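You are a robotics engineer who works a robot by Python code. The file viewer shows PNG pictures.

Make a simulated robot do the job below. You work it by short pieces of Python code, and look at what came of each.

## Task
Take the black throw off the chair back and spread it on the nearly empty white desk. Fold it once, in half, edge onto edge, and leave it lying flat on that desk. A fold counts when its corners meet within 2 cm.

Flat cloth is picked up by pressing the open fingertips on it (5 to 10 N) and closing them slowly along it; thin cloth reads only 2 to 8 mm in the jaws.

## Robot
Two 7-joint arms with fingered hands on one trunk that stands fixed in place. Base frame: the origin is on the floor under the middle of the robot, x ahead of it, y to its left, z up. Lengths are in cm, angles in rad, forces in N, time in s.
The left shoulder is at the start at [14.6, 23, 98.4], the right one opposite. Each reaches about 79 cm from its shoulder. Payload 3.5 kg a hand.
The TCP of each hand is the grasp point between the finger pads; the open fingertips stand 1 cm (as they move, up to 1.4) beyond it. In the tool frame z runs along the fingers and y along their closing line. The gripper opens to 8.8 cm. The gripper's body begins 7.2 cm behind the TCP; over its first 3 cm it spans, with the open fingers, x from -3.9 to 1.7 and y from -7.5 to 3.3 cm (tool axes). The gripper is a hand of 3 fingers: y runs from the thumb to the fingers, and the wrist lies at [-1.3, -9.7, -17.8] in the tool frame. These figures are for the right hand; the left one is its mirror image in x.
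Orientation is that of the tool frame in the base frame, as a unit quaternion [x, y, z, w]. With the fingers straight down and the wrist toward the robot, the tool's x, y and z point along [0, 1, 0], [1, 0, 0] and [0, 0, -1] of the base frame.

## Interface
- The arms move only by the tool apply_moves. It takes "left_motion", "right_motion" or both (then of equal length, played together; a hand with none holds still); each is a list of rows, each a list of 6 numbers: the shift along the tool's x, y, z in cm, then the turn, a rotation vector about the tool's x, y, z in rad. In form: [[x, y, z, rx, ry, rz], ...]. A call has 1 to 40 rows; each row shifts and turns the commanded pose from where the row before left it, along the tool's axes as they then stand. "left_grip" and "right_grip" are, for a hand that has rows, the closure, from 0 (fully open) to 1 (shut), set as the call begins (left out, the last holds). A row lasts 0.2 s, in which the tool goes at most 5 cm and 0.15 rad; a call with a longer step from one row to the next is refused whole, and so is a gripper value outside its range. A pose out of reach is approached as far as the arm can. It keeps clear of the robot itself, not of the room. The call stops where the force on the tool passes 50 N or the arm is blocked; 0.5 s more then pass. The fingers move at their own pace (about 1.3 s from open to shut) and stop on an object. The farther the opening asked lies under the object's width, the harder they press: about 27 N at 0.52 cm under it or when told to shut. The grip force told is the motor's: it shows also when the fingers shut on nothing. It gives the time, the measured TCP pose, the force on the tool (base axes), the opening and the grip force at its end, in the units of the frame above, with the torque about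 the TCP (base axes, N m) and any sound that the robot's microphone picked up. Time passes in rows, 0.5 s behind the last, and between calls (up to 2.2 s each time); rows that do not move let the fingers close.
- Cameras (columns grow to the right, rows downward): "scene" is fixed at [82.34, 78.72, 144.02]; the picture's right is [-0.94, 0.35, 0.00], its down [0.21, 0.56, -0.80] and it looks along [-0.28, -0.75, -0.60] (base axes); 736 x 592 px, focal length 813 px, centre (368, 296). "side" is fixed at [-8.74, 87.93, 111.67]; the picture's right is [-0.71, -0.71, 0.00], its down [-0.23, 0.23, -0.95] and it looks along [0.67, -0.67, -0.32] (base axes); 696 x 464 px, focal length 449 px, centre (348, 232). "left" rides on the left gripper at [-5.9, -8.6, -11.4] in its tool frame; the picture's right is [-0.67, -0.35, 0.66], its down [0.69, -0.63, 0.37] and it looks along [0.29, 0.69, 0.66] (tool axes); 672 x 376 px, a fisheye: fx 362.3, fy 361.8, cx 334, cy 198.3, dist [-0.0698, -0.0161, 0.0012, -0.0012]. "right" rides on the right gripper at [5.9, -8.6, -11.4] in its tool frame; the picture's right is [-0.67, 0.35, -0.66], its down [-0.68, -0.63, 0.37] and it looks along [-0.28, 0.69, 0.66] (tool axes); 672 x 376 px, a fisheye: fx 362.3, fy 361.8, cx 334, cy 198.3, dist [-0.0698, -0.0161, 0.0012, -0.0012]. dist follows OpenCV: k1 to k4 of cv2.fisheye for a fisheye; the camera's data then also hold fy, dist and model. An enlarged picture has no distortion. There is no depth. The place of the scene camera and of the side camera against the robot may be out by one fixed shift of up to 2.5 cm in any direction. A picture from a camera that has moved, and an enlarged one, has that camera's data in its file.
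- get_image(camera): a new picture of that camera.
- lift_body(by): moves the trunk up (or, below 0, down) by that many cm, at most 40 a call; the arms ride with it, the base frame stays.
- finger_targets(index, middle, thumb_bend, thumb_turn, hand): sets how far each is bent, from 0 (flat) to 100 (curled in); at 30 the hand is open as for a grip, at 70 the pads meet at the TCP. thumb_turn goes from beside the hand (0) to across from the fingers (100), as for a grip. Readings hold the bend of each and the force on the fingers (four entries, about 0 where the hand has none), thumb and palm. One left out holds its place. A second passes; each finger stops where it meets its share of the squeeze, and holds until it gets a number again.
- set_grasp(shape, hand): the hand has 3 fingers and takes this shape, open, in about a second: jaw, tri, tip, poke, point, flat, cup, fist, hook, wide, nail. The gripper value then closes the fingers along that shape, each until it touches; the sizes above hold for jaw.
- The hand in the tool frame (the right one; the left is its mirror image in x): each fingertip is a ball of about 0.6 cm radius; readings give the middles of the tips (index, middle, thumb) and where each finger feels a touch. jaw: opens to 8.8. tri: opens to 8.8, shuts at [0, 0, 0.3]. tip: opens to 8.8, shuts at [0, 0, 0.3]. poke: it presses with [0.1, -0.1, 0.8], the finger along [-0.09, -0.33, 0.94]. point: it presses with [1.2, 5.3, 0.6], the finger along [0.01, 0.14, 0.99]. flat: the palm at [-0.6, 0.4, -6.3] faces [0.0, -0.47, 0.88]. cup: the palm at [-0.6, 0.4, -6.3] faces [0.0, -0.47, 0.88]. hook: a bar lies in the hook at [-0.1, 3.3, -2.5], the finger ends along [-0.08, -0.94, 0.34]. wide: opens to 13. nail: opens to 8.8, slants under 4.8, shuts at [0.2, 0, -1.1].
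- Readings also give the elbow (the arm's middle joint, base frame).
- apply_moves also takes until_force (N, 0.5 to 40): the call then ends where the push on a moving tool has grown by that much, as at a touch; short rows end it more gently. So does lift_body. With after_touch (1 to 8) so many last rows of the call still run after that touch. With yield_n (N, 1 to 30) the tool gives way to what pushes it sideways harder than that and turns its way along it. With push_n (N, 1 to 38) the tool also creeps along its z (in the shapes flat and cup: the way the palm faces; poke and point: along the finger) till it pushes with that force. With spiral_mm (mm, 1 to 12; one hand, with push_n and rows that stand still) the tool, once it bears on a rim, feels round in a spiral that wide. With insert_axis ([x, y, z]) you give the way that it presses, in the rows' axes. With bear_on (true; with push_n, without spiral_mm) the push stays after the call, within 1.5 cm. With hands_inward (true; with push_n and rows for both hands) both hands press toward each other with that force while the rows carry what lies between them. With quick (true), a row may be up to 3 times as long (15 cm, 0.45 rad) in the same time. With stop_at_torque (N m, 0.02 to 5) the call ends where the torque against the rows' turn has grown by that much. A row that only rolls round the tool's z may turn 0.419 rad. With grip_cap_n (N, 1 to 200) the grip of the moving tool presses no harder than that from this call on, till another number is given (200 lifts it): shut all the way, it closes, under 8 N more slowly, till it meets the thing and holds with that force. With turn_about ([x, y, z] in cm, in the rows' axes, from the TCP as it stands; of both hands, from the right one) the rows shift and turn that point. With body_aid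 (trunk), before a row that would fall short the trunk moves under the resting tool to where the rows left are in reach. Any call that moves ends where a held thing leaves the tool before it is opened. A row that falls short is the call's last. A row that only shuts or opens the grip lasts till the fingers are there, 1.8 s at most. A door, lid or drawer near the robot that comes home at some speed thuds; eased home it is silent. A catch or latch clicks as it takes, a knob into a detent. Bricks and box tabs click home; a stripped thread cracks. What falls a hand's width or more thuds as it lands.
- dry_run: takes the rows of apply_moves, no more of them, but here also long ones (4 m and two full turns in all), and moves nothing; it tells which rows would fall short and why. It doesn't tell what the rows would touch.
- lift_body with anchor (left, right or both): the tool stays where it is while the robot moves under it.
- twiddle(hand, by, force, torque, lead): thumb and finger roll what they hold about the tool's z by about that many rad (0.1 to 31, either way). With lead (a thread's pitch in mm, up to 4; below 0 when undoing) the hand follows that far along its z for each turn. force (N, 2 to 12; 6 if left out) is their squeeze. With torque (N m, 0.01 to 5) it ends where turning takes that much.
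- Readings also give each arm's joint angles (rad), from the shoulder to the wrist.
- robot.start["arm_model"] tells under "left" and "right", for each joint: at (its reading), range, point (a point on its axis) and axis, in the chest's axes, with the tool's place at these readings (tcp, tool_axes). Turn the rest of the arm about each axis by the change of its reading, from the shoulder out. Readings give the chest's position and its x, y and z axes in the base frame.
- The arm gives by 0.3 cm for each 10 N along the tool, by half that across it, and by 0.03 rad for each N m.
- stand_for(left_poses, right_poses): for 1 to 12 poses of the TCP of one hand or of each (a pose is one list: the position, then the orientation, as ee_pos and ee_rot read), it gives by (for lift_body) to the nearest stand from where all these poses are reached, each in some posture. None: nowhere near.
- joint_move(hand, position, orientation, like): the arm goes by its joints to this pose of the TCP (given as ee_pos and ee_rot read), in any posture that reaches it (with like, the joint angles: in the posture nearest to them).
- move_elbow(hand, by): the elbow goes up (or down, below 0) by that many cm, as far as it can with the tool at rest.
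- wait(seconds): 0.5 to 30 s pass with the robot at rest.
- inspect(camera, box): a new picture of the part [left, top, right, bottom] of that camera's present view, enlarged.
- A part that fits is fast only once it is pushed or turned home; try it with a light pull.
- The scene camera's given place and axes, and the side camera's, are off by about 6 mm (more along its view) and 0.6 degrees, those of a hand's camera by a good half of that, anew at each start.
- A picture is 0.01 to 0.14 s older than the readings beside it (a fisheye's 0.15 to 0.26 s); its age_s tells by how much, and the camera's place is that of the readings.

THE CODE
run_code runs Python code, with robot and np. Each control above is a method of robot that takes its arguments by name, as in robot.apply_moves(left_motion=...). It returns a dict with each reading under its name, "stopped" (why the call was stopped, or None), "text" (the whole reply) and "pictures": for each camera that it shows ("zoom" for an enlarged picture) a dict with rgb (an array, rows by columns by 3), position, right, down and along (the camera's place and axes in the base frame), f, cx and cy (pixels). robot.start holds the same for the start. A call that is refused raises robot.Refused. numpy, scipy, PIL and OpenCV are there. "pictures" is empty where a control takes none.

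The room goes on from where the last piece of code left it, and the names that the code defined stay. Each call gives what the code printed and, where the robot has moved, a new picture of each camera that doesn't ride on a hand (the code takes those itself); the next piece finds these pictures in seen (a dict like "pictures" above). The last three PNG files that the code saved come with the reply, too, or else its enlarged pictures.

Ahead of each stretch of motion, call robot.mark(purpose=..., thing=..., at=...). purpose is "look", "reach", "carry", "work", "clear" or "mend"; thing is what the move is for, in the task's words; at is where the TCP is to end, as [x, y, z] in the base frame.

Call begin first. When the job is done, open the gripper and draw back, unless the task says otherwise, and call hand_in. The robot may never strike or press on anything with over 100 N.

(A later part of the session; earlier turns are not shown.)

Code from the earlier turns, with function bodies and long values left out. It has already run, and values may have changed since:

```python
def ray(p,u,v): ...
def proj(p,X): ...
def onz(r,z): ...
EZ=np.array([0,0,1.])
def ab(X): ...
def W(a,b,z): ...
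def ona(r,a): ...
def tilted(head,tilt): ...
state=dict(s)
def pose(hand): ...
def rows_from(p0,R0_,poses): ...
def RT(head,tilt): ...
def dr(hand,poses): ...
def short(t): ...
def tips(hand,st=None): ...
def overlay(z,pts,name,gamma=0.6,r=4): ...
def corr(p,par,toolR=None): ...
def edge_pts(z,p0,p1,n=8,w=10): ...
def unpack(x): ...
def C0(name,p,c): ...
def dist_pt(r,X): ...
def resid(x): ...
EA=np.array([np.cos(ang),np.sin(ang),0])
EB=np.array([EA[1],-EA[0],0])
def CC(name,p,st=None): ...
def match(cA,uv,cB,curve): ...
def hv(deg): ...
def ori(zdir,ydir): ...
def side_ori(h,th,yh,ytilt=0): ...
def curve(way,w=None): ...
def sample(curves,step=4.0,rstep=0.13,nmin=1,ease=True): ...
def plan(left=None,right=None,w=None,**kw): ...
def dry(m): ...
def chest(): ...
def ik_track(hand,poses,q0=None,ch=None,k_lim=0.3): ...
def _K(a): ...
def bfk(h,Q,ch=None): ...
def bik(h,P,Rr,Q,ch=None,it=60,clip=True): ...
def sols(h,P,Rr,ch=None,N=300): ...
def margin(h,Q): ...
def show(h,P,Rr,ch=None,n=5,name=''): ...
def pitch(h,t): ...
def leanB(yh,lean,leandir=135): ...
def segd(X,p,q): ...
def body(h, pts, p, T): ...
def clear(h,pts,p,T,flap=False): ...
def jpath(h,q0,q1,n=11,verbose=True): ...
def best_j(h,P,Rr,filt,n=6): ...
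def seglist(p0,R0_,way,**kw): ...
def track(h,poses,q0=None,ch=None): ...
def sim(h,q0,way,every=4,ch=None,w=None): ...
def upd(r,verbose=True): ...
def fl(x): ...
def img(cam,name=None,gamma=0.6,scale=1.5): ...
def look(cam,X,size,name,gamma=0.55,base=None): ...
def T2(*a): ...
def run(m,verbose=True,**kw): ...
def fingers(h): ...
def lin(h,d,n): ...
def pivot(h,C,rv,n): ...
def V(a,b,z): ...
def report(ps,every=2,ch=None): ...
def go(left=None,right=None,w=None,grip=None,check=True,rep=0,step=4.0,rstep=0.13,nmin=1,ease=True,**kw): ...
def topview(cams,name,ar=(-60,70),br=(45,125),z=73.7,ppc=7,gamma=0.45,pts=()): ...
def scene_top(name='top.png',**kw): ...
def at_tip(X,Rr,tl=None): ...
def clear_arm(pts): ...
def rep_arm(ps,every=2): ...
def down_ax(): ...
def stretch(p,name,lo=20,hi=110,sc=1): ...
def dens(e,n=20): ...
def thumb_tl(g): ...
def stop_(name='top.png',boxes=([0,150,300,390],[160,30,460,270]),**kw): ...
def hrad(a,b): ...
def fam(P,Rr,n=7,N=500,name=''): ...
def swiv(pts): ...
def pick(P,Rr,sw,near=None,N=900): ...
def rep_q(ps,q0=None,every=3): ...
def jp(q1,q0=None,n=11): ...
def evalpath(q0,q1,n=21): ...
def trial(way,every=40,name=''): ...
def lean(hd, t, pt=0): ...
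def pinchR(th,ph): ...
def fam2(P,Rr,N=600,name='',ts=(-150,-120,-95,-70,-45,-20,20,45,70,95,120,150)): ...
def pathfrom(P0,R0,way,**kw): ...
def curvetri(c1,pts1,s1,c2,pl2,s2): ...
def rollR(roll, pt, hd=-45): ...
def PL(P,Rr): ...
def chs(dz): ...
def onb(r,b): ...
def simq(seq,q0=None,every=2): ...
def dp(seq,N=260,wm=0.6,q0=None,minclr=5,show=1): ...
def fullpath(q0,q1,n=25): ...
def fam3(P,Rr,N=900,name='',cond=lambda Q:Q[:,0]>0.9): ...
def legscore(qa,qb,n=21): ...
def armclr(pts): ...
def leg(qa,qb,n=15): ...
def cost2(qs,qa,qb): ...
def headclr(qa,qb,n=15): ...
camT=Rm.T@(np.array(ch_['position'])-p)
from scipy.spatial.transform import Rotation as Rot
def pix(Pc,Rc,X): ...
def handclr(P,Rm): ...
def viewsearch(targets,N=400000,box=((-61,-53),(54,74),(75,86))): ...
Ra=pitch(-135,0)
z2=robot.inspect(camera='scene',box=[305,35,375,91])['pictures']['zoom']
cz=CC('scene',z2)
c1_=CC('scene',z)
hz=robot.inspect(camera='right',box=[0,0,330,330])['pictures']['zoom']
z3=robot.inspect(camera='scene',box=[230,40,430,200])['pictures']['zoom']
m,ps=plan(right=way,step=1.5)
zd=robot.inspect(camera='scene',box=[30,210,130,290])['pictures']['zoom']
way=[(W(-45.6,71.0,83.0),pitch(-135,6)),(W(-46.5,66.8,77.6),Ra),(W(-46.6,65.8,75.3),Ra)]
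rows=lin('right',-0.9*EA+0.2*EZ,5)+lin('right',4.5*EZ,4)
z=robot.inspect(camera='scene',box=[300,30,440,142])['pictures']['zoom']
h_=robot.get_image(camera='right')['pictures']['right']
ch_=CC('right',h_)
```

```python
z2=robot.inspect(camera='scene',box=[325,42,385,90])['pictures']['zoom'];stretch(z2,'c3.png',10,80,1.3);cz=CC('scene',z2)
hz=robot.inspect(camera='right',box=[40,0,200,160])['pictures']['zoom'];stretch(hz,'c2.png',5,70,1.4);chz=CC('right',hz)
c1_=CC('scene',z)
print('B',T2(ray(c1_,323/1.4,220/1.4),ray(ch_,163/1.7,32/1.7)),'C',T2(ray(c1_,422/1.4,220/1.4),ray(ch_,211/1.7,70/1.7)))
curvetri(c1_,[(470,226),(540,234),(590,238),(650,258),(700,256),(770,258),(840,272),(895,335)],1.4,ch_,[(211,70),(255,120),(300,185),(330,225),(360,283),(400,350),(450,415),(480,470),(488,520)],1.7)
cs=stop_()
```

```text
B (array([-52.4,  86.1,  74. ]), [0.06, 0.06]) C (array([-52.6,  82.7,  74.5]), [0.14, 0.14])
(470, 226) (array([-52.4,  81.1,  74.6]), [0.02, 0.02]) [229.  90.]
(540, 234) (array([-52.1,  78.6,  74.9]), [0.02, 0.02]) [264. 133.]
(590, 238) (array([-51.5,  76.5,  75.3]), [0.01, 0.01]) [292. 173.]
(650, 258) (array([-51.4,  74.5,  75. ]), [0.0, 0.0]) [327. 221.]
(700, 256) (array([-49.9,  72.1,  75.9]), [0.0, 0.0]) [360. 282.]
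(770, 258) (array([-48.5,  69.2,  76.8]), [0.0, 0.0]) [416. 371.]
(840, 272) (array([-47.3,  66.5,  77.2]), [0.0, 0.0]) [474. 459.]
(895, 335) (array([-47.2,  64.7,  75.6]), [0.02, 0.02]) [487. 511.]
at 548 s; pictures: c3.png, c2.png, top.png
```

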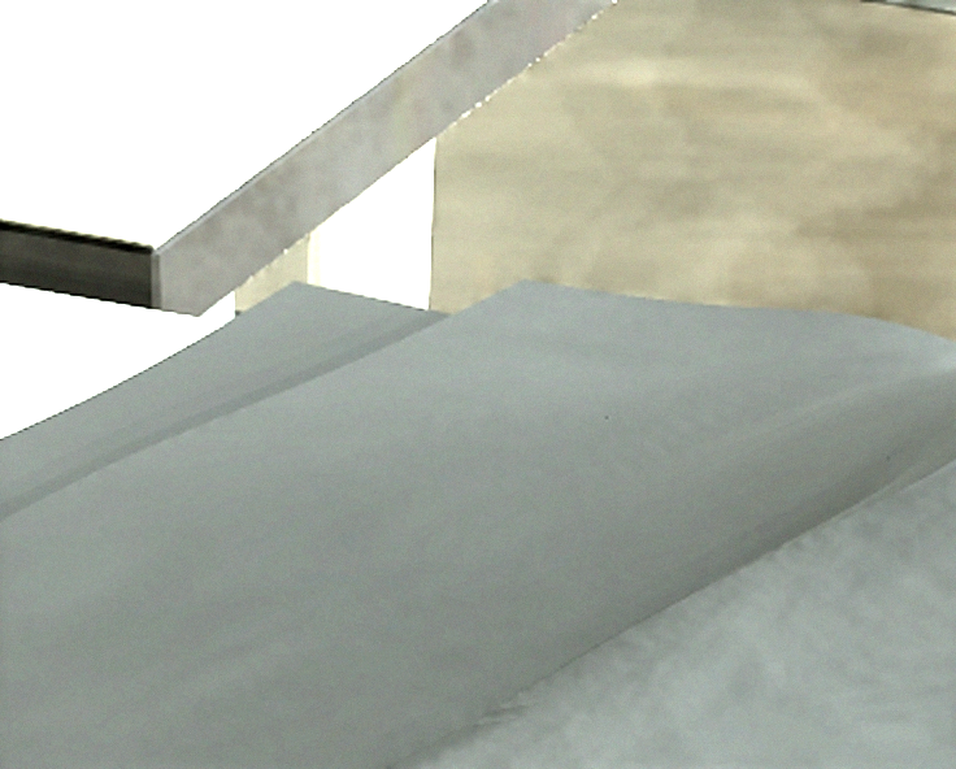

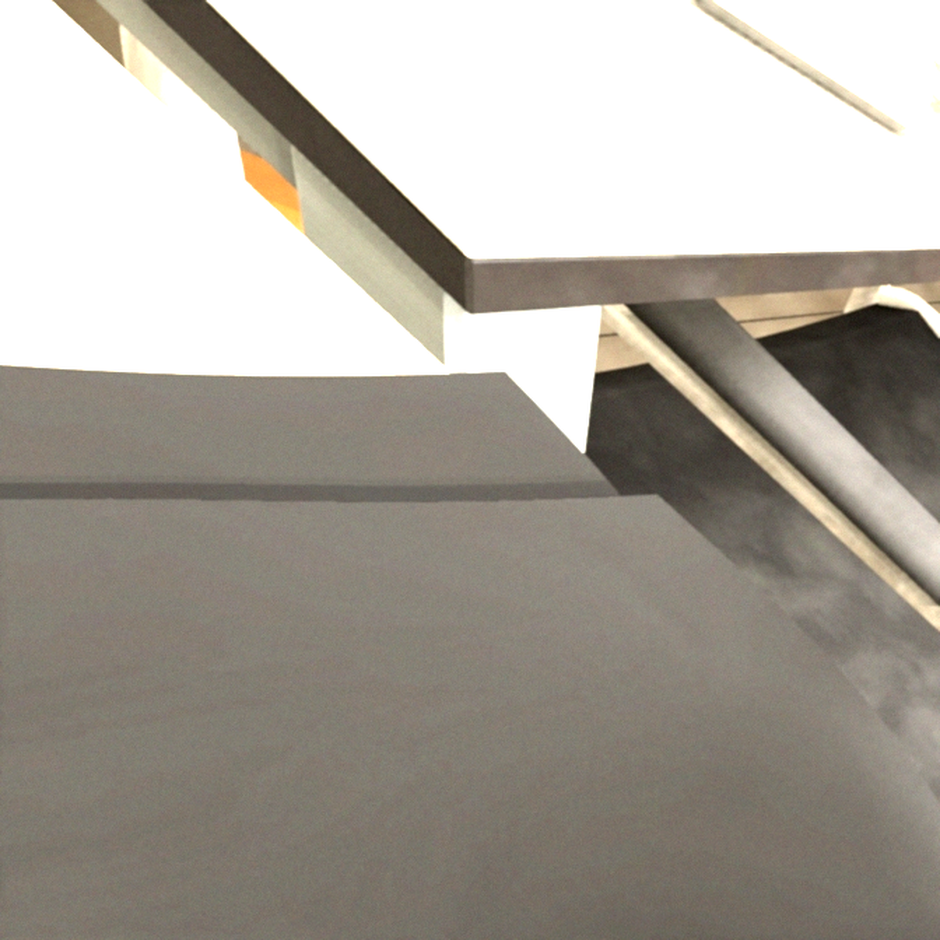

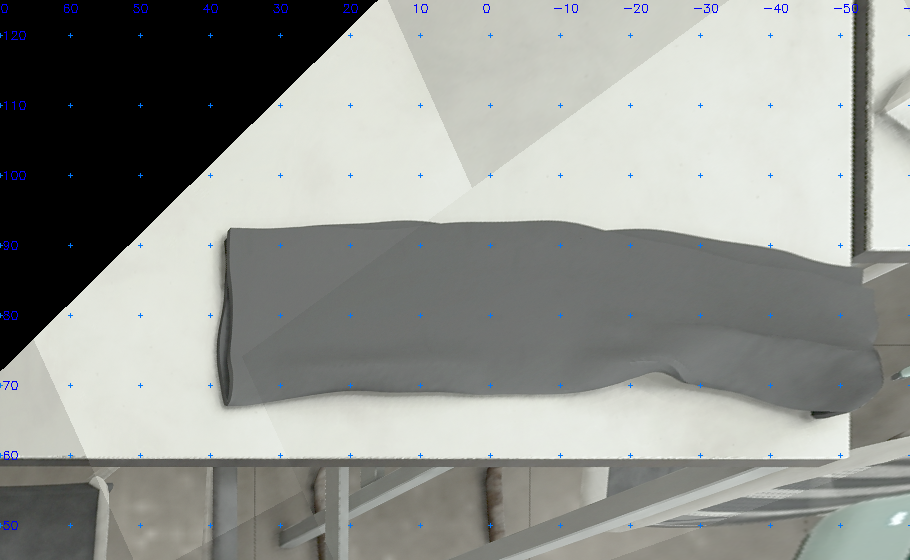

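```python
def hl(hd,pt,ln):
    h=np.array([np.cos(np.radians(hd)),np.sin(np.radians(hd)),0])
    return Rot.from_rotvec(-np.radians(ln)*h)*pitch(hd,pt)
Rc=hl(-58,7,30);print('z',np.round([Rc.as_matrix()[:,2]@EA,Rc.as_matrix()[:,2]@EB,Rc.as_matrix()[2,2]],2))
TH=np.array([0,-2.75,0.32]);IX=np.array([0.5,2.75,0.38]);MI=np.array([-0.9,2.7,0.35])
P,_=at_tip(W(-50.3,80,74.5),Rc,TH);print(ab(P),ab(P+Rc.apply(IX)),ab(P+Rc.apply(MI)),'wrist',ab(P+Rc.apply([-1.3,-9.7,-17.8])),'cam',ab(P+Rc.apply(camT)))
way=[(W(-48.5,73,81),hl(-100,3,14)),at_tip(W(-50.3,80,77.5),Rc,TH),at_tip(W(-50.3,80,75.6),Rc,TH)]
m,ps=plan(right=way+[(P,Rc)],step=2.5,rstep=0.14);print(robot.dry_run(**m)['text'].split('\n')[0]);_=rep_q(ps,every=3)
```

```text
z [-0.51  0.01 -0.86]
[-50.6  82.7  75.1] [-50.8  85.5  74.8] [-52.   85.2  75.5] wrist [-41.   72.8  90. ] cam [-38.1  75.4  80.8]
every row is in reach
2 [-47.7  68.2  80.6] el [-34.  39.  88.] sw109 [-0.66  1.19  1.53  1.27  1.53 -2.21  1.89] e0.0 desk 15.4 chair 40.1
5 [-48.3  71.7  81. ] el [-33.  42.  88.] sw110 [-0.61  1.28  1.5   1.13  1.37 -1.99  1.43] e0.0 desk 14.8 chair 39.8
8 [-49.2  76.4  80.8] el [-32.  44.  89.] sw108 [-0.57  1.37  1.43  0.96  1.25 -1.65  0.94] e0.0 desk 13.9 chair 39.4
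11 [-50.2  81.2  79.7] el [-30.  47.  89.] sw106 [-0.47  1.47  1.29  0.72  1.22 -1.28  0.43] e0.0 desk 12.7 chair 39.0
14 [-50.6  82.7  77.6] el [-30.  47.  88.] sw106 [-0.41  1.43  1.22  0.7   1.24 -1.1   0.1 ] e0.0 desk 10.8 chair 39.1
15 [-50.6  82.7  75.1] el [-30.  46.  86.] sw105 [-0.37  1.4   1.14  0.73  1.22 -1.05  0.12] e0.0 desk 9.2 chair 39.1
at 548 s; pictures: scene, side
```

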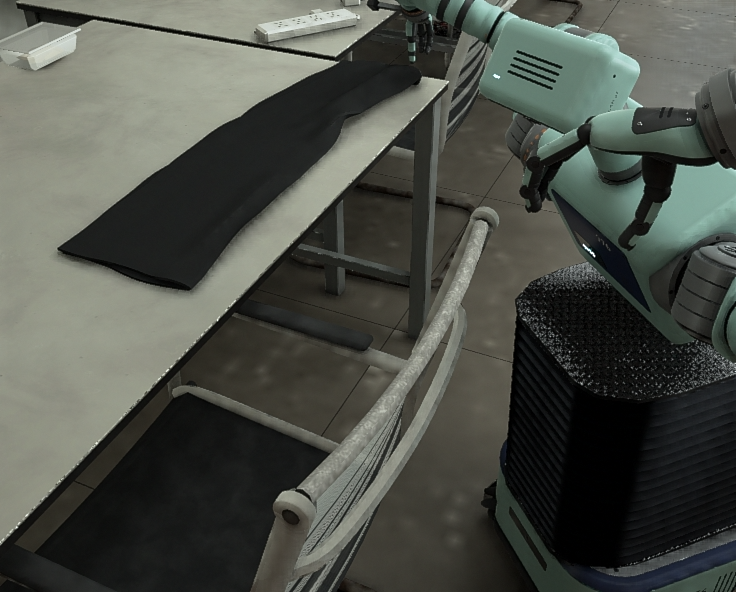

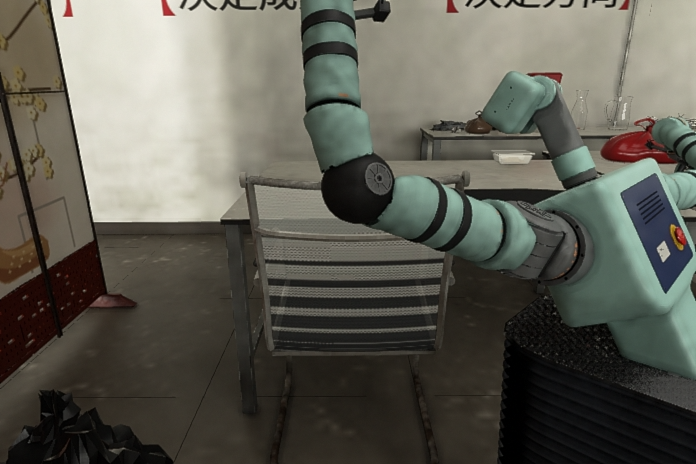

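```python
import inspect as _i
print(way, TH, IX, MI)
r=robot.inspect(camera='scene',box=[260,20,400,130])
r2=robot.get_image(camera='right')
from PIL import Image
Image.fromarray(r['pictures']['zoom']['rgb']).save('z1.png')
Image.fromarray(r2['pictures']['right']['rgb']).save('z2.png')
print(r2['text'])
```

```text
[(array([ 17.439, -85.89 ,  81.   ]), Rotation.from_matrix(array([[ 0.956, -0.161, -0.247],
                            [-0.168, -0.986, -0.01 ],
                            [-0.242,  0.051, -0.969]]))), (array([ 22.827, -94.216,  78.065]), Rotation.from_matrix(array([[ 0.734,  0.578, -0.356],
                            [ 0.459, -0.809, -0.366],
                            [-0.5  ,  0.106, -0.86 ]]))), (array([ 22.827, -94.216,  76.165]), Rotation.from_matrix(array([[ 0.734,  0.578, -0.356],
                            [ 0.459, -0.809, -0.366],
                            [-0.5  ,  0.106, -0.86 ]])))] [ 0.   -2.75  0.32] [0.5  2.75 0.38] [-0.9   2.7   0.35]
taken
at 548 s; pictures: z1.png, z2.png
```

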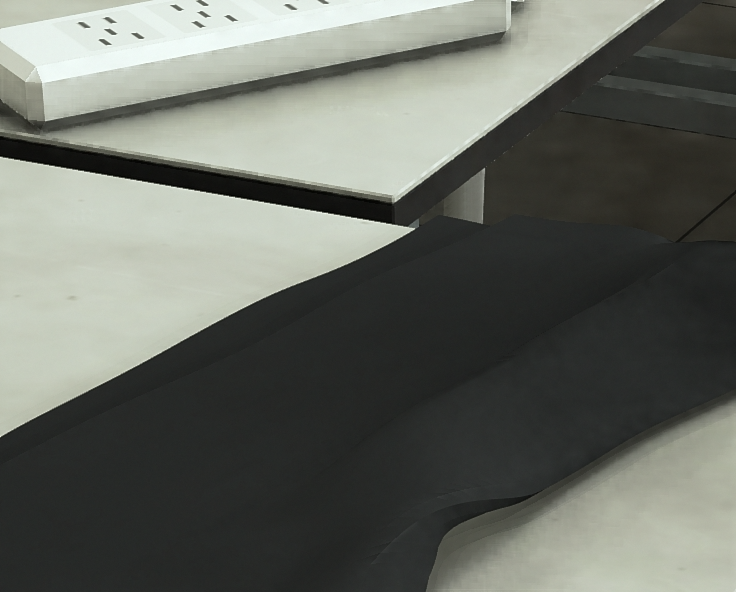

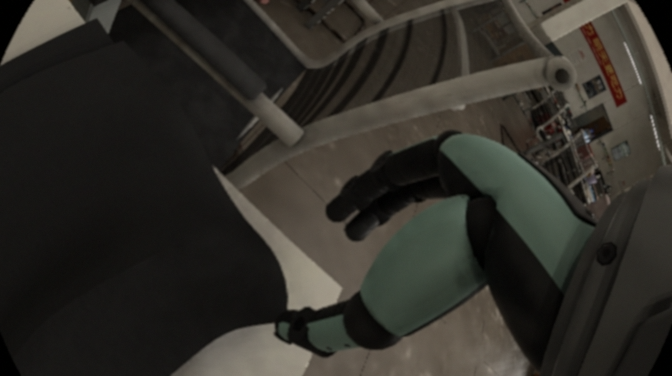

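```python
r=robot.get_image(camera='scene')
stretch(r['pictures']['scene'],'z1.png',10,140,1.4)
for P,Rr in way: print(ab(P), ab(P+Rr.apply(TH)), ab(P+Rr.apply(IX)), ab(P+Rr.apply(MI)))
m,ps=plan(right=way,step=2.5,rstep=0.14)
rep_q(ps,np.array(state['right_joint angles']),2)
r=robot.inspect(camera='scene',box=[220,20,460,200])
stretch(r['pictures']['zoom'],'z2.png',20,80,1.3)
```

```text
[-48.5  73.   81. ] [-46.3  71.3  80.6] [-50.5  74.9  80.7] [-51.3  73.8  81. ]
[-50.6  82.7  78.1] [-50.3  80.   77.5] [-50.8  85.5  77.8] [-52.   85.2  78.5]
[-50.6  82.7  76.2] [-50.3  80.   75.6] [-50.8  85.5  75.9] [-52.   85.2  76.6]
1 [-47.5  67.4  80.4] el [-34.  39.  88.] sw108 [-0.68  1.17  1.53  1.3   1.57 -2.25  1.99] e0.0 desk 15.6 chair 40.1
3 [-47.9  69.8  80.8] el [-34.  41.  88.] sw110 [-0.63  1.23  1.52  1.21  1.44 -2.12  1.67] e0.0 desk 15.1 chair 39.9
5 [-48.4  72.7  81. ] el [-33.  42.  89.] sw110 [-0.6   1.3   1.49  1.08  1.34 -1.92  1.3 ] e0.0 desk 14.6 chair 39.7
7 [-49.2  76.3  80.8] el [-32.  44.  89.] sw108 [-0.57  1.37  1.43  0.96  1.25 -1.66  0.94] e0.0 desk 13.9 chair 39.4
9 [-50.   80.1  80.1] el [-30.  46.  89.] sw107 [-0.5   1.45  1.33  0.78  1.21 -1.37  0.56] e0.0 desk 13.1 chair 39.1
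11 [-50.5  82.3  78.9] el [-29.  47.  89.] sw106 [-0.43  1.47  1.25  0.67  1.23 -1.17  0.23] e0.0 desk 12.0 chair 38.9
13 [-50.6  82.7  76.2] el [-30.  47.  87.] sw106 [-0.38  1.41  1.18  0.72  1.23 -1.08  0.11] e0.0 desk 9.9 chair 39.1
at 548 s; pictures: z1.png, z2.png
```

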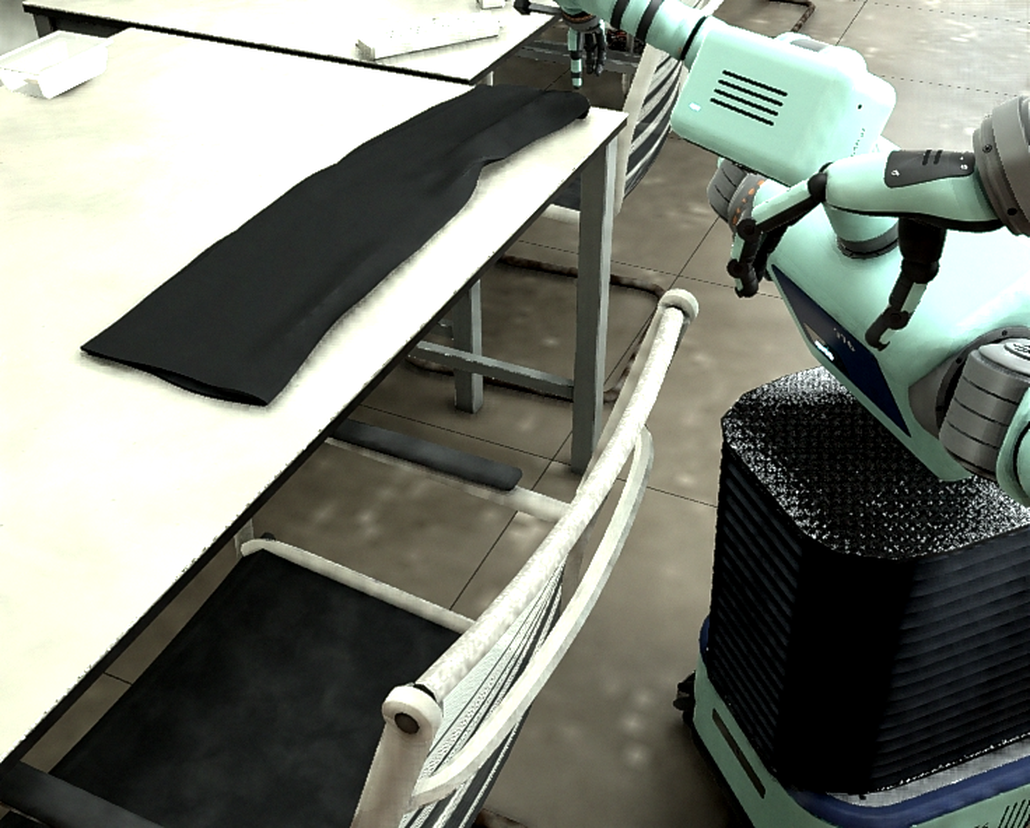

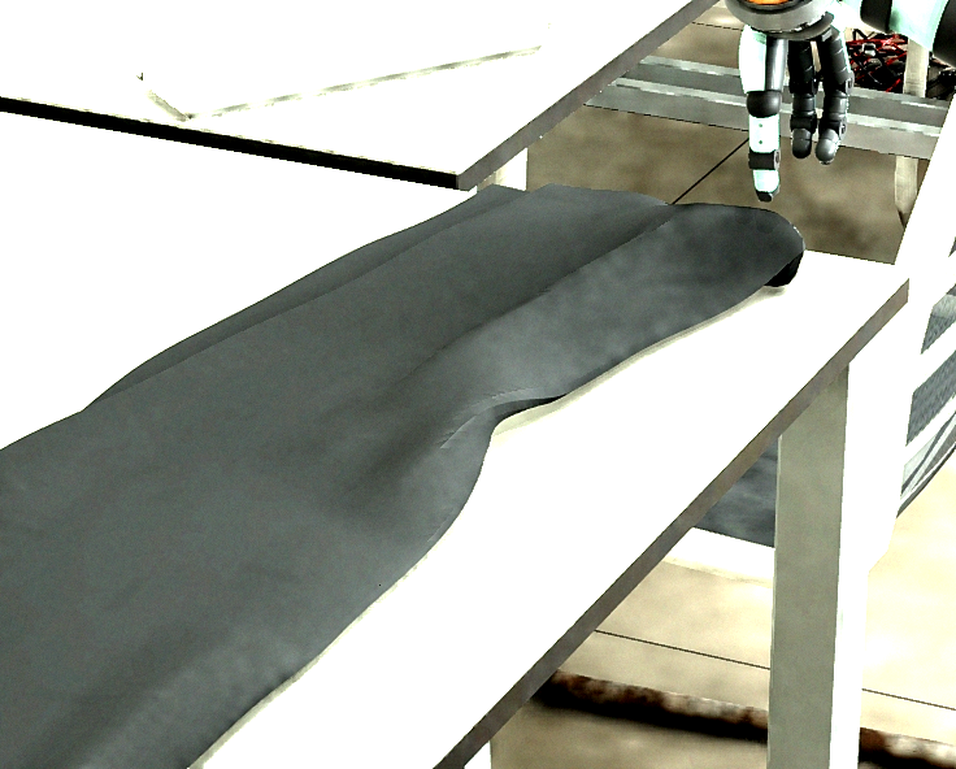

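```python
robot.mark(purpose='mend',thing='top right corner of the black throw',at=[float(x) for x in way[-1][0]])
r=go(right=way,step=2.5,rstep=0.14,grip=0.51)
fingers('right')
p=robot.get_image(camera='right')['pictures']['right']
stretch(p,'z1.png',10,90,1.6)
r=robot.inspect(camera='scene',box=[290,20,390,100])
stretch(r['pictures']['zoom'],'z2.png',20,90,1.0)
```

```text
stopped: None t 551.4
left [ 58.6  10.8 111.7] F [0.7, 0.3, -0.2] w 6.29 gf 0.2 q [ 2.42  1.72 -0.67  1.45  2.85 -2.18  0.74] elb [ 54.7 -14.8 100.2]
right [-50.7  82.8  76.2] F [-1.2, -0.8, -0.6] w 4.32 gf 0.0 q [-0.38  1.42  1.19  0.7   1.24 -1.08  0.09] elb [-30.   46.7  87.2]
["right joints allow a turn about the tool's z of: [1.222, -0.175]"]
right tips [array([-50.9,  85.5,  76.1]), array([-52.1,  85.3,  76.7]), array([-50.3,  80.1,  75.8])] ff [0.0, 0.0, 0.0, 0.0, 0.0, 0.0] bend [51.0, 51.0, 50.0, 100.0]
at 551 s; pictures: scene, side, z1.png, z2.png
```

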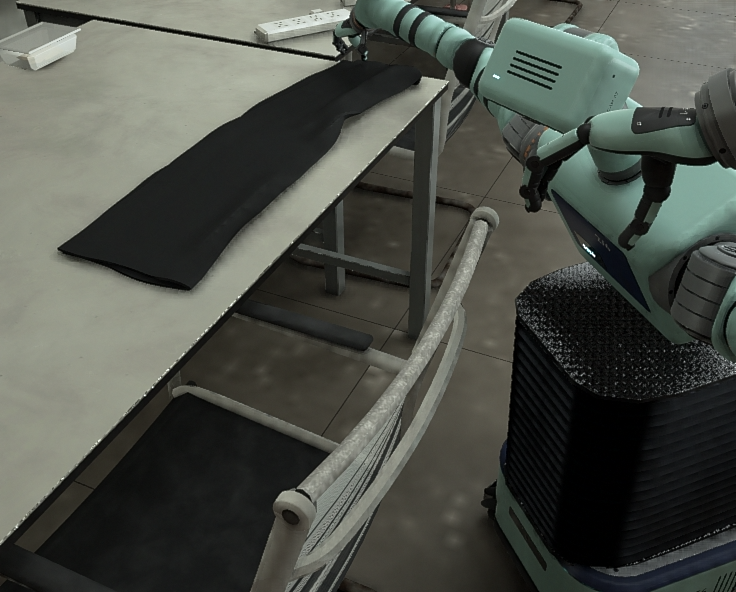

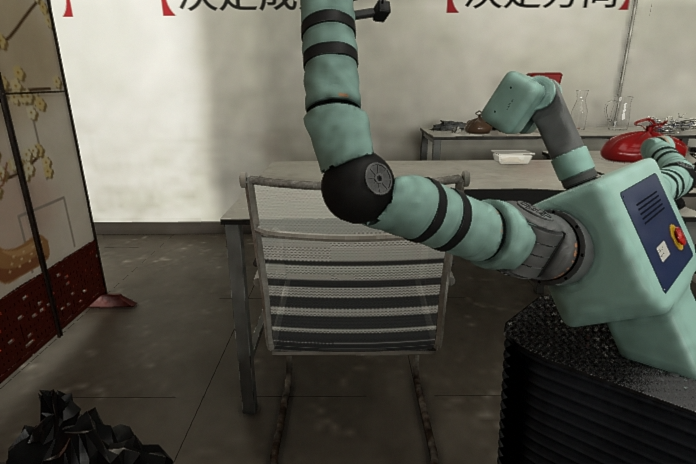

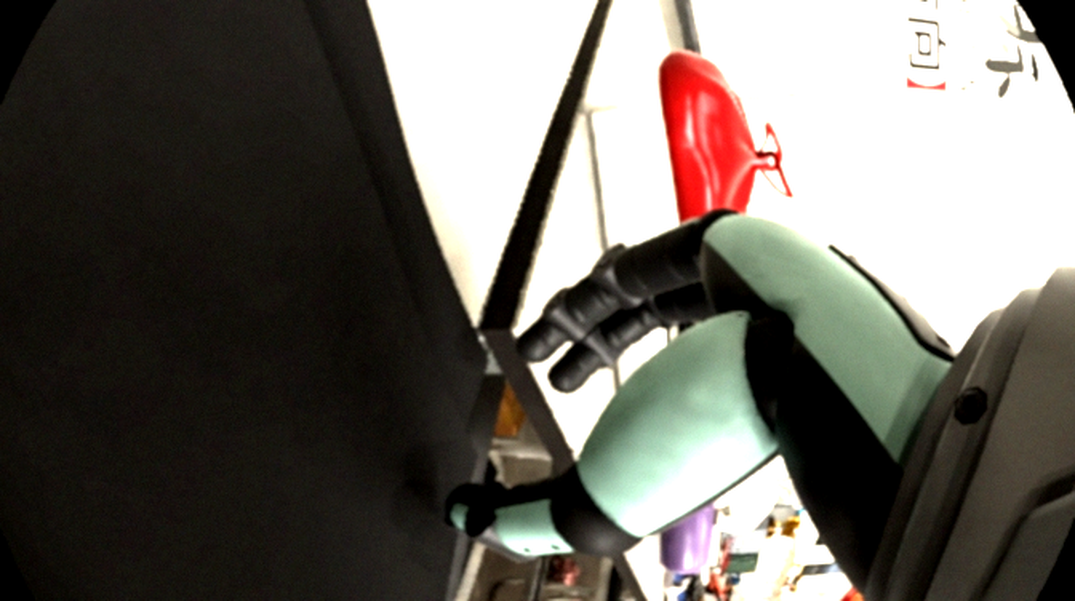

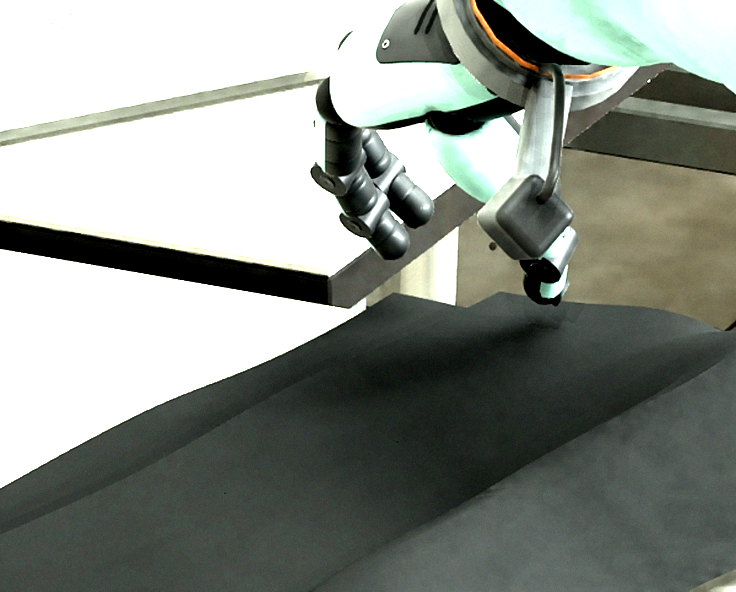

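```python
r=run({'right_motion':lin('right',[0,0,-1.7],7)},until_force=4.5)
fingers('right')
p=robot.inspect(camera='right',box=[220,160,420,376])['pictures']['zoom']
stretch(p,'z1.png',5,70,1.3)
r=robot.inspect(camera='scene',box=[310,30,390,90])
stretch(r['pictures']['zoom'],'z2.png',20,90,1.0)
```

```text
stopped: None t 553.1
left [ 58.6  10.8 111.7] F [-0.2, 0.3, -1.1] w 6.29 gf 0.0 q [ 2.42  1.72 -0.67  1.45  2.85 -2.18  0.74] elb [ 54.7 -14.8 100.2]
right [-50.7  82.9  74.8] F [1.1, -1.0, 1.6] w 4.29 gf 0.1 q [-0.35  1.4   1.15  0.7   1.22 -1.05  0.1 ] elb [-29.9  46.4  86.7]
["right joints allow a turn about the tool's z of: [1.222, -0.175]"]
right tips [array([-50.9,  85.6,  74.6]), array([-52.1,  85.4,  75.3]), array([-50.4,  80.1,  74.4])] ff [0.0, 0.0, 0.0, 0.0, 0.0, 0.0] bend [51.0, 51.0, 50.0, 100.0]
at 553 s; pictures: scene, side, z1.png, z2.png
```

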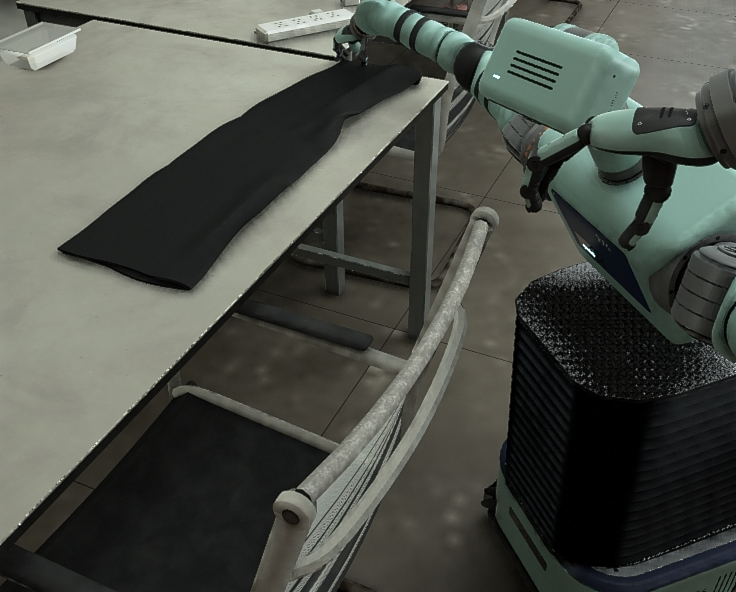

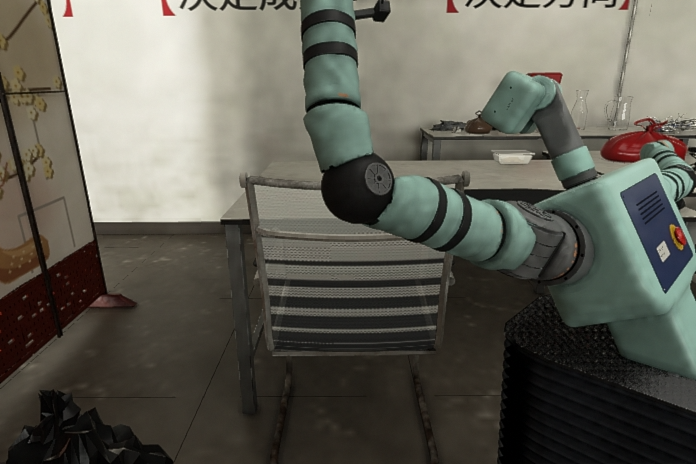

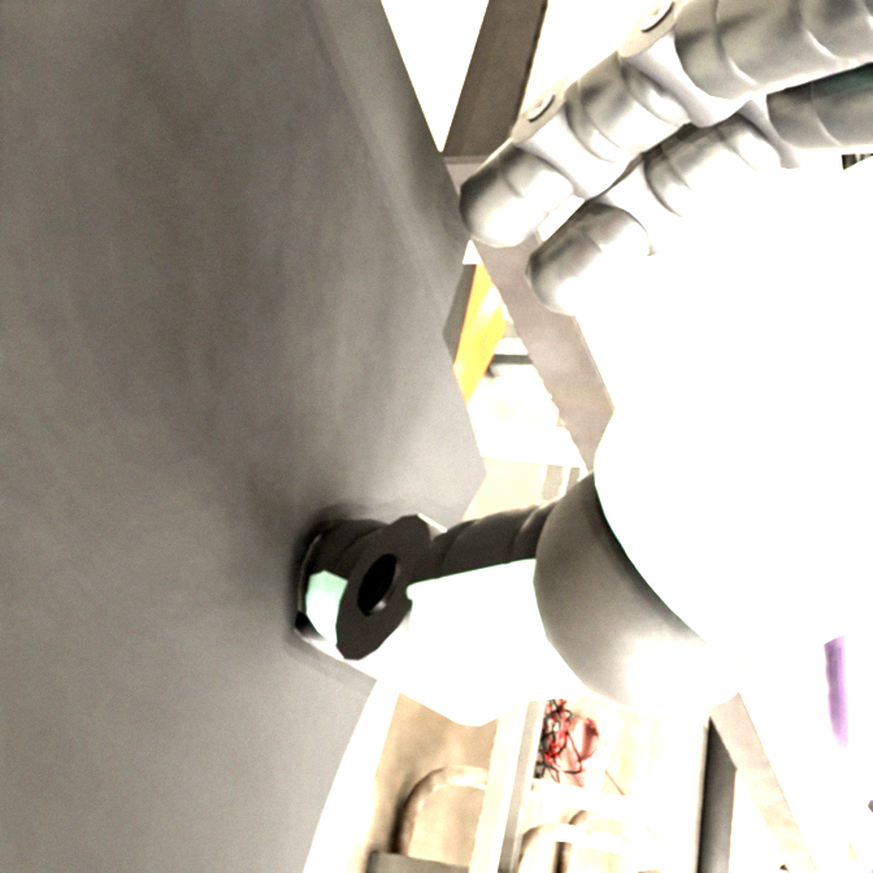

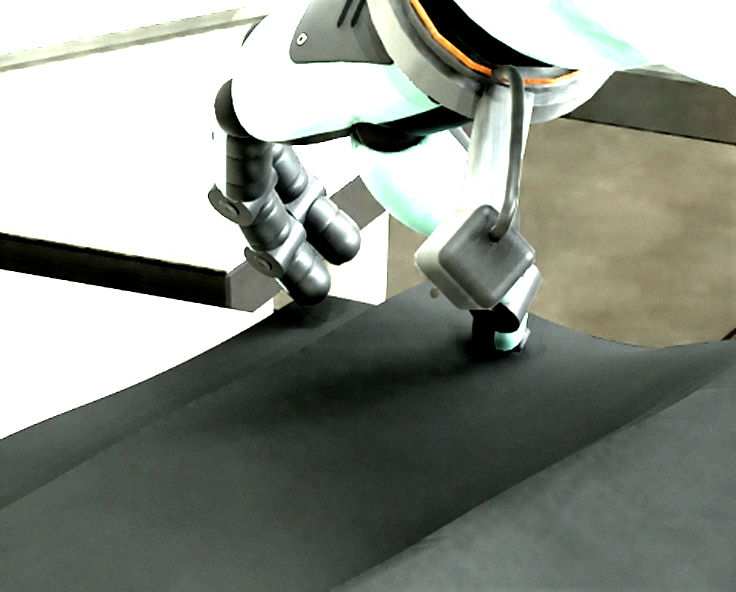

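```python
cs=CC('scene',r['pictures']['zoom']); ch=CC('right',p)
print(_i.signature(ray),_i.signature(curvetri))
print('C',T2(ray(cs,428,283),ray(ch,485/1.3,463/1.3)))
for t in tips('right'): print(ab(t),proj(cs,t),np.array(proj(ch,t))*1.3)
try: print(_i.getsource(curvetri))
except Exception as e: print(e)
stretch(p,'z1.png',25,50,1.3)
```

```text
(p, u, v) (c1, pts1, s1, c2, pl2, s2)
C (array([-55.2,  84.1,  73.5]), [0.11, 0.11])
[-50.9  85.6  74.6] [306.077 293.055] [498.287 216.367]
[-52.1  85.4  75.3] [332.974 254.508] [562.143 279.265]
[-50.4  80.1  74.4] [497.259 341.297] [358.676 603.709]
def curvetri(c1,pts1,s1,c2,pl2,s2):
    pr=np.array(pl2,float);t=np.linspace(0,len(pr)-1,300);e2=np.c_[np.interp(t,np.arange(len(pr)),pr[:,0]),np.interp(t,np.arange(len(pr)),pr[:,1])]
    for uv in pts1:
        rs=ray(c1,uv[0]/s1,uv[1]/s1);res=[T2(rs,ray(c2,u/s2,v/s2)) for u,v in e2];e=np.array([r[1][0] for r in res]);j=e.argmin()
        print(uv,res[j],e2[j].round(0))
at 553 s; pictures: z1.png
```

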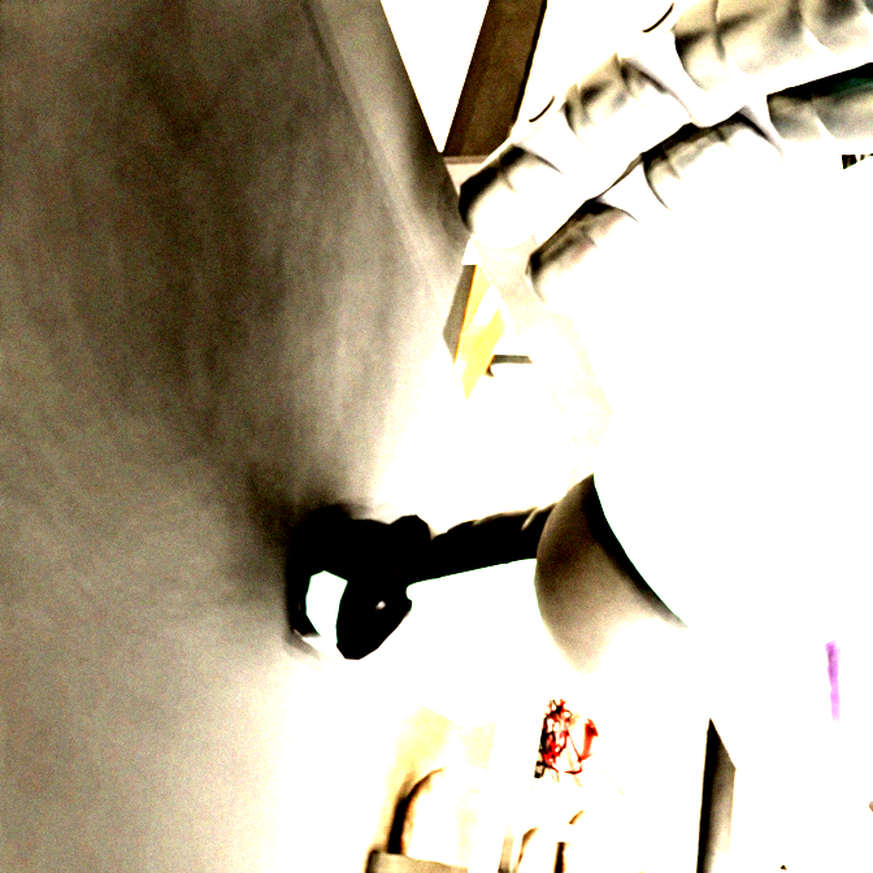

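```python
for a_ in (-52,-52.5,-53): print(a_,ab(ona(ray(cs,428,283),a_)),ab(ona(ray(ch,485/1.3,463/1.3),a_)))
# top edge points in the hand cam
for uv in [(443,335),(410,260),(380,170),(340,80),(310,0)]:
    print(uv,[ab(onz(ray(ch,uv[0]/1.3,uv[1]/1.3),z)) for z in (74.2,74.6,75.0)])
for uv in [(368,312),(300,350),(200,400),(100,455)]:
    print(uv,[ab(onz(ray(cs,*uv),z)) for z in (74.2,74.6,75.0)])
print(state['right_fingertips'])
```

```text
-52 [-52.   82.7  75. ] [-52.   82.5  74.8]
-52.5 [-52.5  82.9  74.8] [-52.5  82.8  74.6]
-53 [-53.   83.2  74.5] [-53.   83.   74.4]
(443, 335) [array([-51.1,  83.8,  74.2]), array([-50.3,  83.3,  74.6]), array([-49.5,  82.8,  75. ])]
(410, 260) [array([-49.7,  84. ,  74.2]), array([-49. ,  83.5,  74.6]), array([-48.3,  83. ,  75. ])]
(380, 170) [array([-48.4,  84.4,  74.2]), array([-47.8,  83.8,  74.6]), array([-47.2,  83.3,  75. ])]
(340, 80) [array([-47.1,  84.5,  74.2]), array([-46.5,  84. ,  74.6]), array([-46. ,  83.4,  75. ])]
(310, 0) [array([-46.1,  84.7,  74.2]), array([-45.6,  84.2,  74.6]), array([-45.1,  83.6,  75. ])]
(368, 312) [array([-51.4,  84.1,  74.2]), array([-50.5,  83.6,  74.6]), array([-49.5,  83.2,  75. ])]
(300, 350) [array([-48.4,  84.5,  74.2]), array([-47.5,  84.1,  74.6]), array([-46.5,  83.6,  75. ])]
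(200, 400) [array([-44.4,  85.3,  74.2]), array([-43.5,  84.9,  74.6]), array([-42.6,  84.4,  75. ])]
(100, 455) [array([-40.3,  86. ,  74.2]), array([-39.4,  85.5,  74.6]), array([-38.6,  85. ,  75. ])]
[[0.46, 2.68, 0.27], [-0.88, 2.75, 0.33], [-0.13, -2.84, 0.19]]
at 553 s; pictures: none, as the robot has not moved
```

```python
r=run({'right_motion':[[0,-0.27,0.0,0,0,0]]*4},right_grip=0.76)
fingers('right')
p=robot.inspect(camera='right',box=[220,160,420,376])['pictures']['zoom']
stretch(p,'z1.png',5,80,1.3)
r=robot.inspect(camera='scene',box=[310,30,390,90])
stretch(r['pictures']['zoom'],'z2.png',20,90,1.0)
```

```text
stopped: None t 554.3
left [ 58.6  10.8 111.7] F [-0.1, 0.0, 0.8] w 6.29 gf 0.2 q [ 2.42  1.72 -0.67  1.45  2.85 -2.18  0.74] elb [ 54.7 -14.8 100.2]
right [-50.6  81.7  74.5] F [-0.7, -0.3, 0.8] w 1.89 gf 12.8 q [-0.41  1.34  1.19  0.82  1.2  -1.08  0.17] elb [-31.  45.  86.]
["right joints allow a turn about the tool's z of: [1.396, -0.349]"]
right tips [array([-50.4,  82.4,  74.4]), array([-51.5,  82.7,  75.1]), array([-50.4,  81.5,  74.6])] ff [0.1, 0.0, 0.0, 0.1, 0.0, 0.0] bend [71.0, 69.0, 83.0, 100.0]
at 555 s; pictures: scene, side, z1.png, z2.png
```

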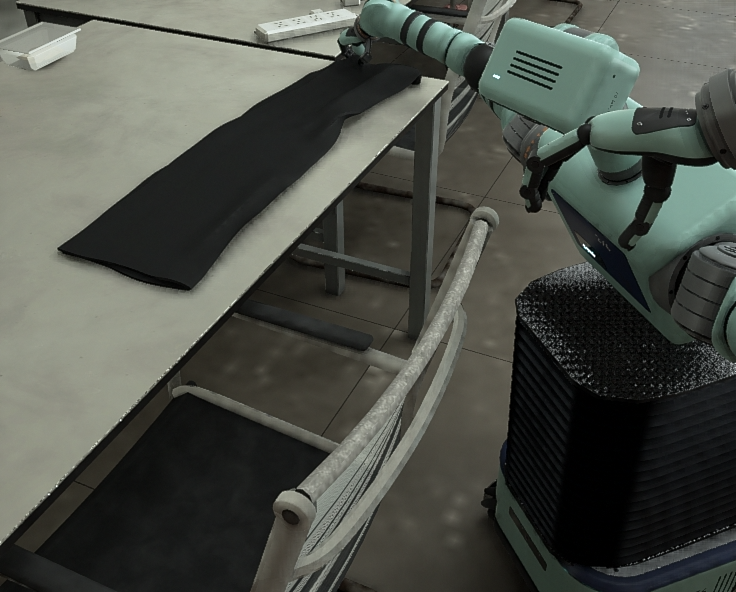

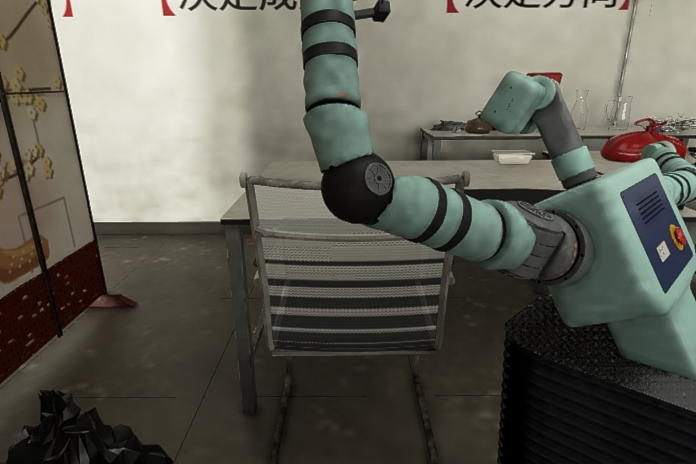

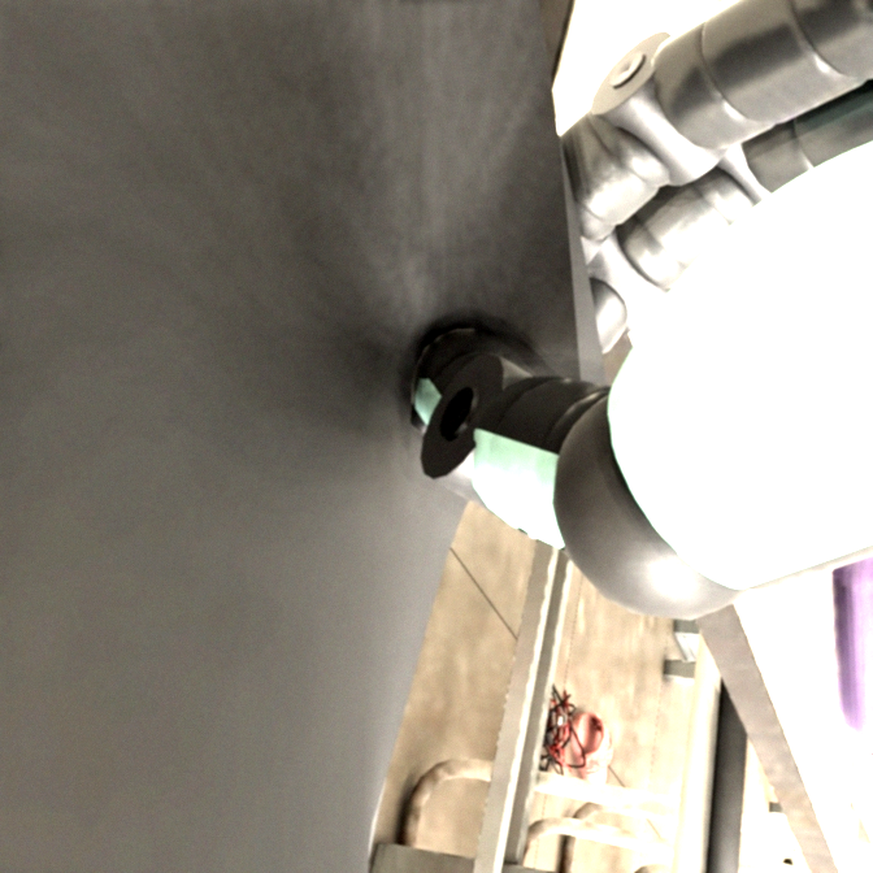

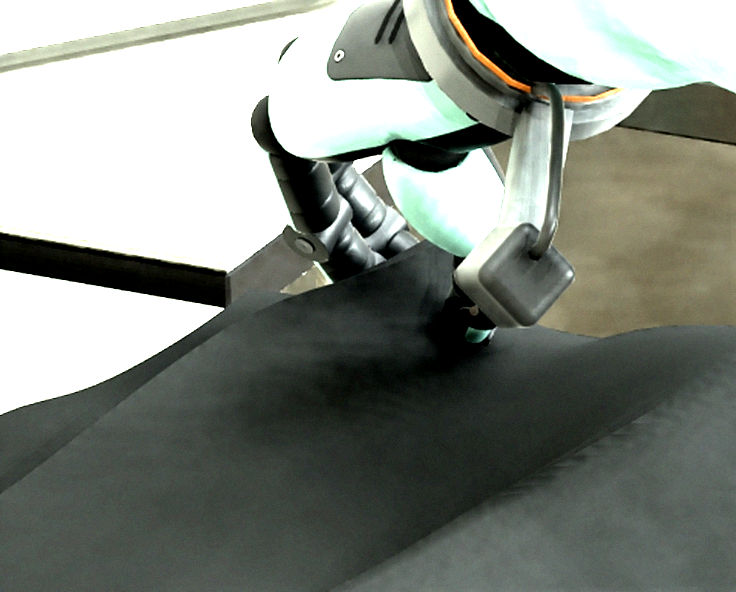

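```python
P0,R0=pose('right')
way=[(W(-50.2,81.2,77.5),R0),(W(-47,78.5,86),hl(-66,12,20)),(W(-43.5,76.5,93),hl(-72,16,10))]
m,ps=plan(right=way,step=2.0,rstep=0.1)
rep_q(ps,np.array(state['right_joint angles']),3)
print(robot.dry_run(**m)['text'].split('\n')[0],len(m['right_motion']))
robot.mark(purpose='mend',thing='top right corner of the black throw',at=[float(x) for x in way[-1][0]])
rows=[[0,0,0,0,0,0]]*2+m['right_motion']
r=run({'right_motion':rows},right_grip=1.0)
fingers('right')
p=robot.get_image(camera='right')['pictures']['right']
stretch(p,'z1.png',10,90,1.6)
r=robot.inspect(camera='scene',box=[240,0,460,170])
stretch(r['pictures']['zoom'],'z2.png',15,90,1.3)
```

```text
2 [-50.   81.   78.4] el [-32.  44.  87.] sw107 [-0.49  1.35  1.31  0.89  1.23 -1.18  0.22] e0.0 desk 11.5 chair 39.5
5 [-48.2  79.5  83.2] el [-32.  43.  88.] sw112 [-0.59  1.31  1.51  1.03  1.27 -1.35  0.39] e0.0 desk 14.5 chair 39.7
8 [-46.1  77.9  88.1] el [-33.  42.  90.] sw117 [-0.65  1.29  1.68  1.15  1.33 -1.52  0.57] e0.0 desk 17.3 chair 39.7
11 [-44.   76.8  92. ] el [-33.  41.  90.] sw120 [-0.69  1.29  1.81  1.22  1.38 -1.64  0.73] e0.0 desk 19.2 chair 39.7
12 [-43.5  76.5  93. ] el [-33.  41.  91.] sw121 [-0.7   1.29  1.84  1.23  1.39 -1.67  0.77] e0.0 desk 19.6 chair 39.7
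every row is in reach 13
stopped: None t 558.9
left [ 58.6  10.8 111.7] F [0.0, 0.4, -0.7] w 6.29 gf 0.1 q [ 2.41  1.73 -0.67  1.45  2.85 -2.18  0.74] elb [ 54.7 -14.8 100.2]
right [-43.3  76.5  93. ] F [-0.2, 0.0, -0.8] w 0.3 gf 26.3 q [-0.71  1.28  1.85  1.23  1.4  -1.67  0.77] elb [-33.3  40.7  91. ]
["right joints allow a turn about the tool's z of: [1.571, -1.047]"]
right tips [array([-43.2,  77. ,  92.8]), array([-44.4,  76.9,  93. ]), array([-43.1,  76.3,  92.7])] ff [0.0, 0.1, 0.0, 0.0, 0.0, 0.1] bend [71.0, 70.0, 69.0, 100.0]
at 560 s; pictures: scene, side, z1.png, z2.png
```

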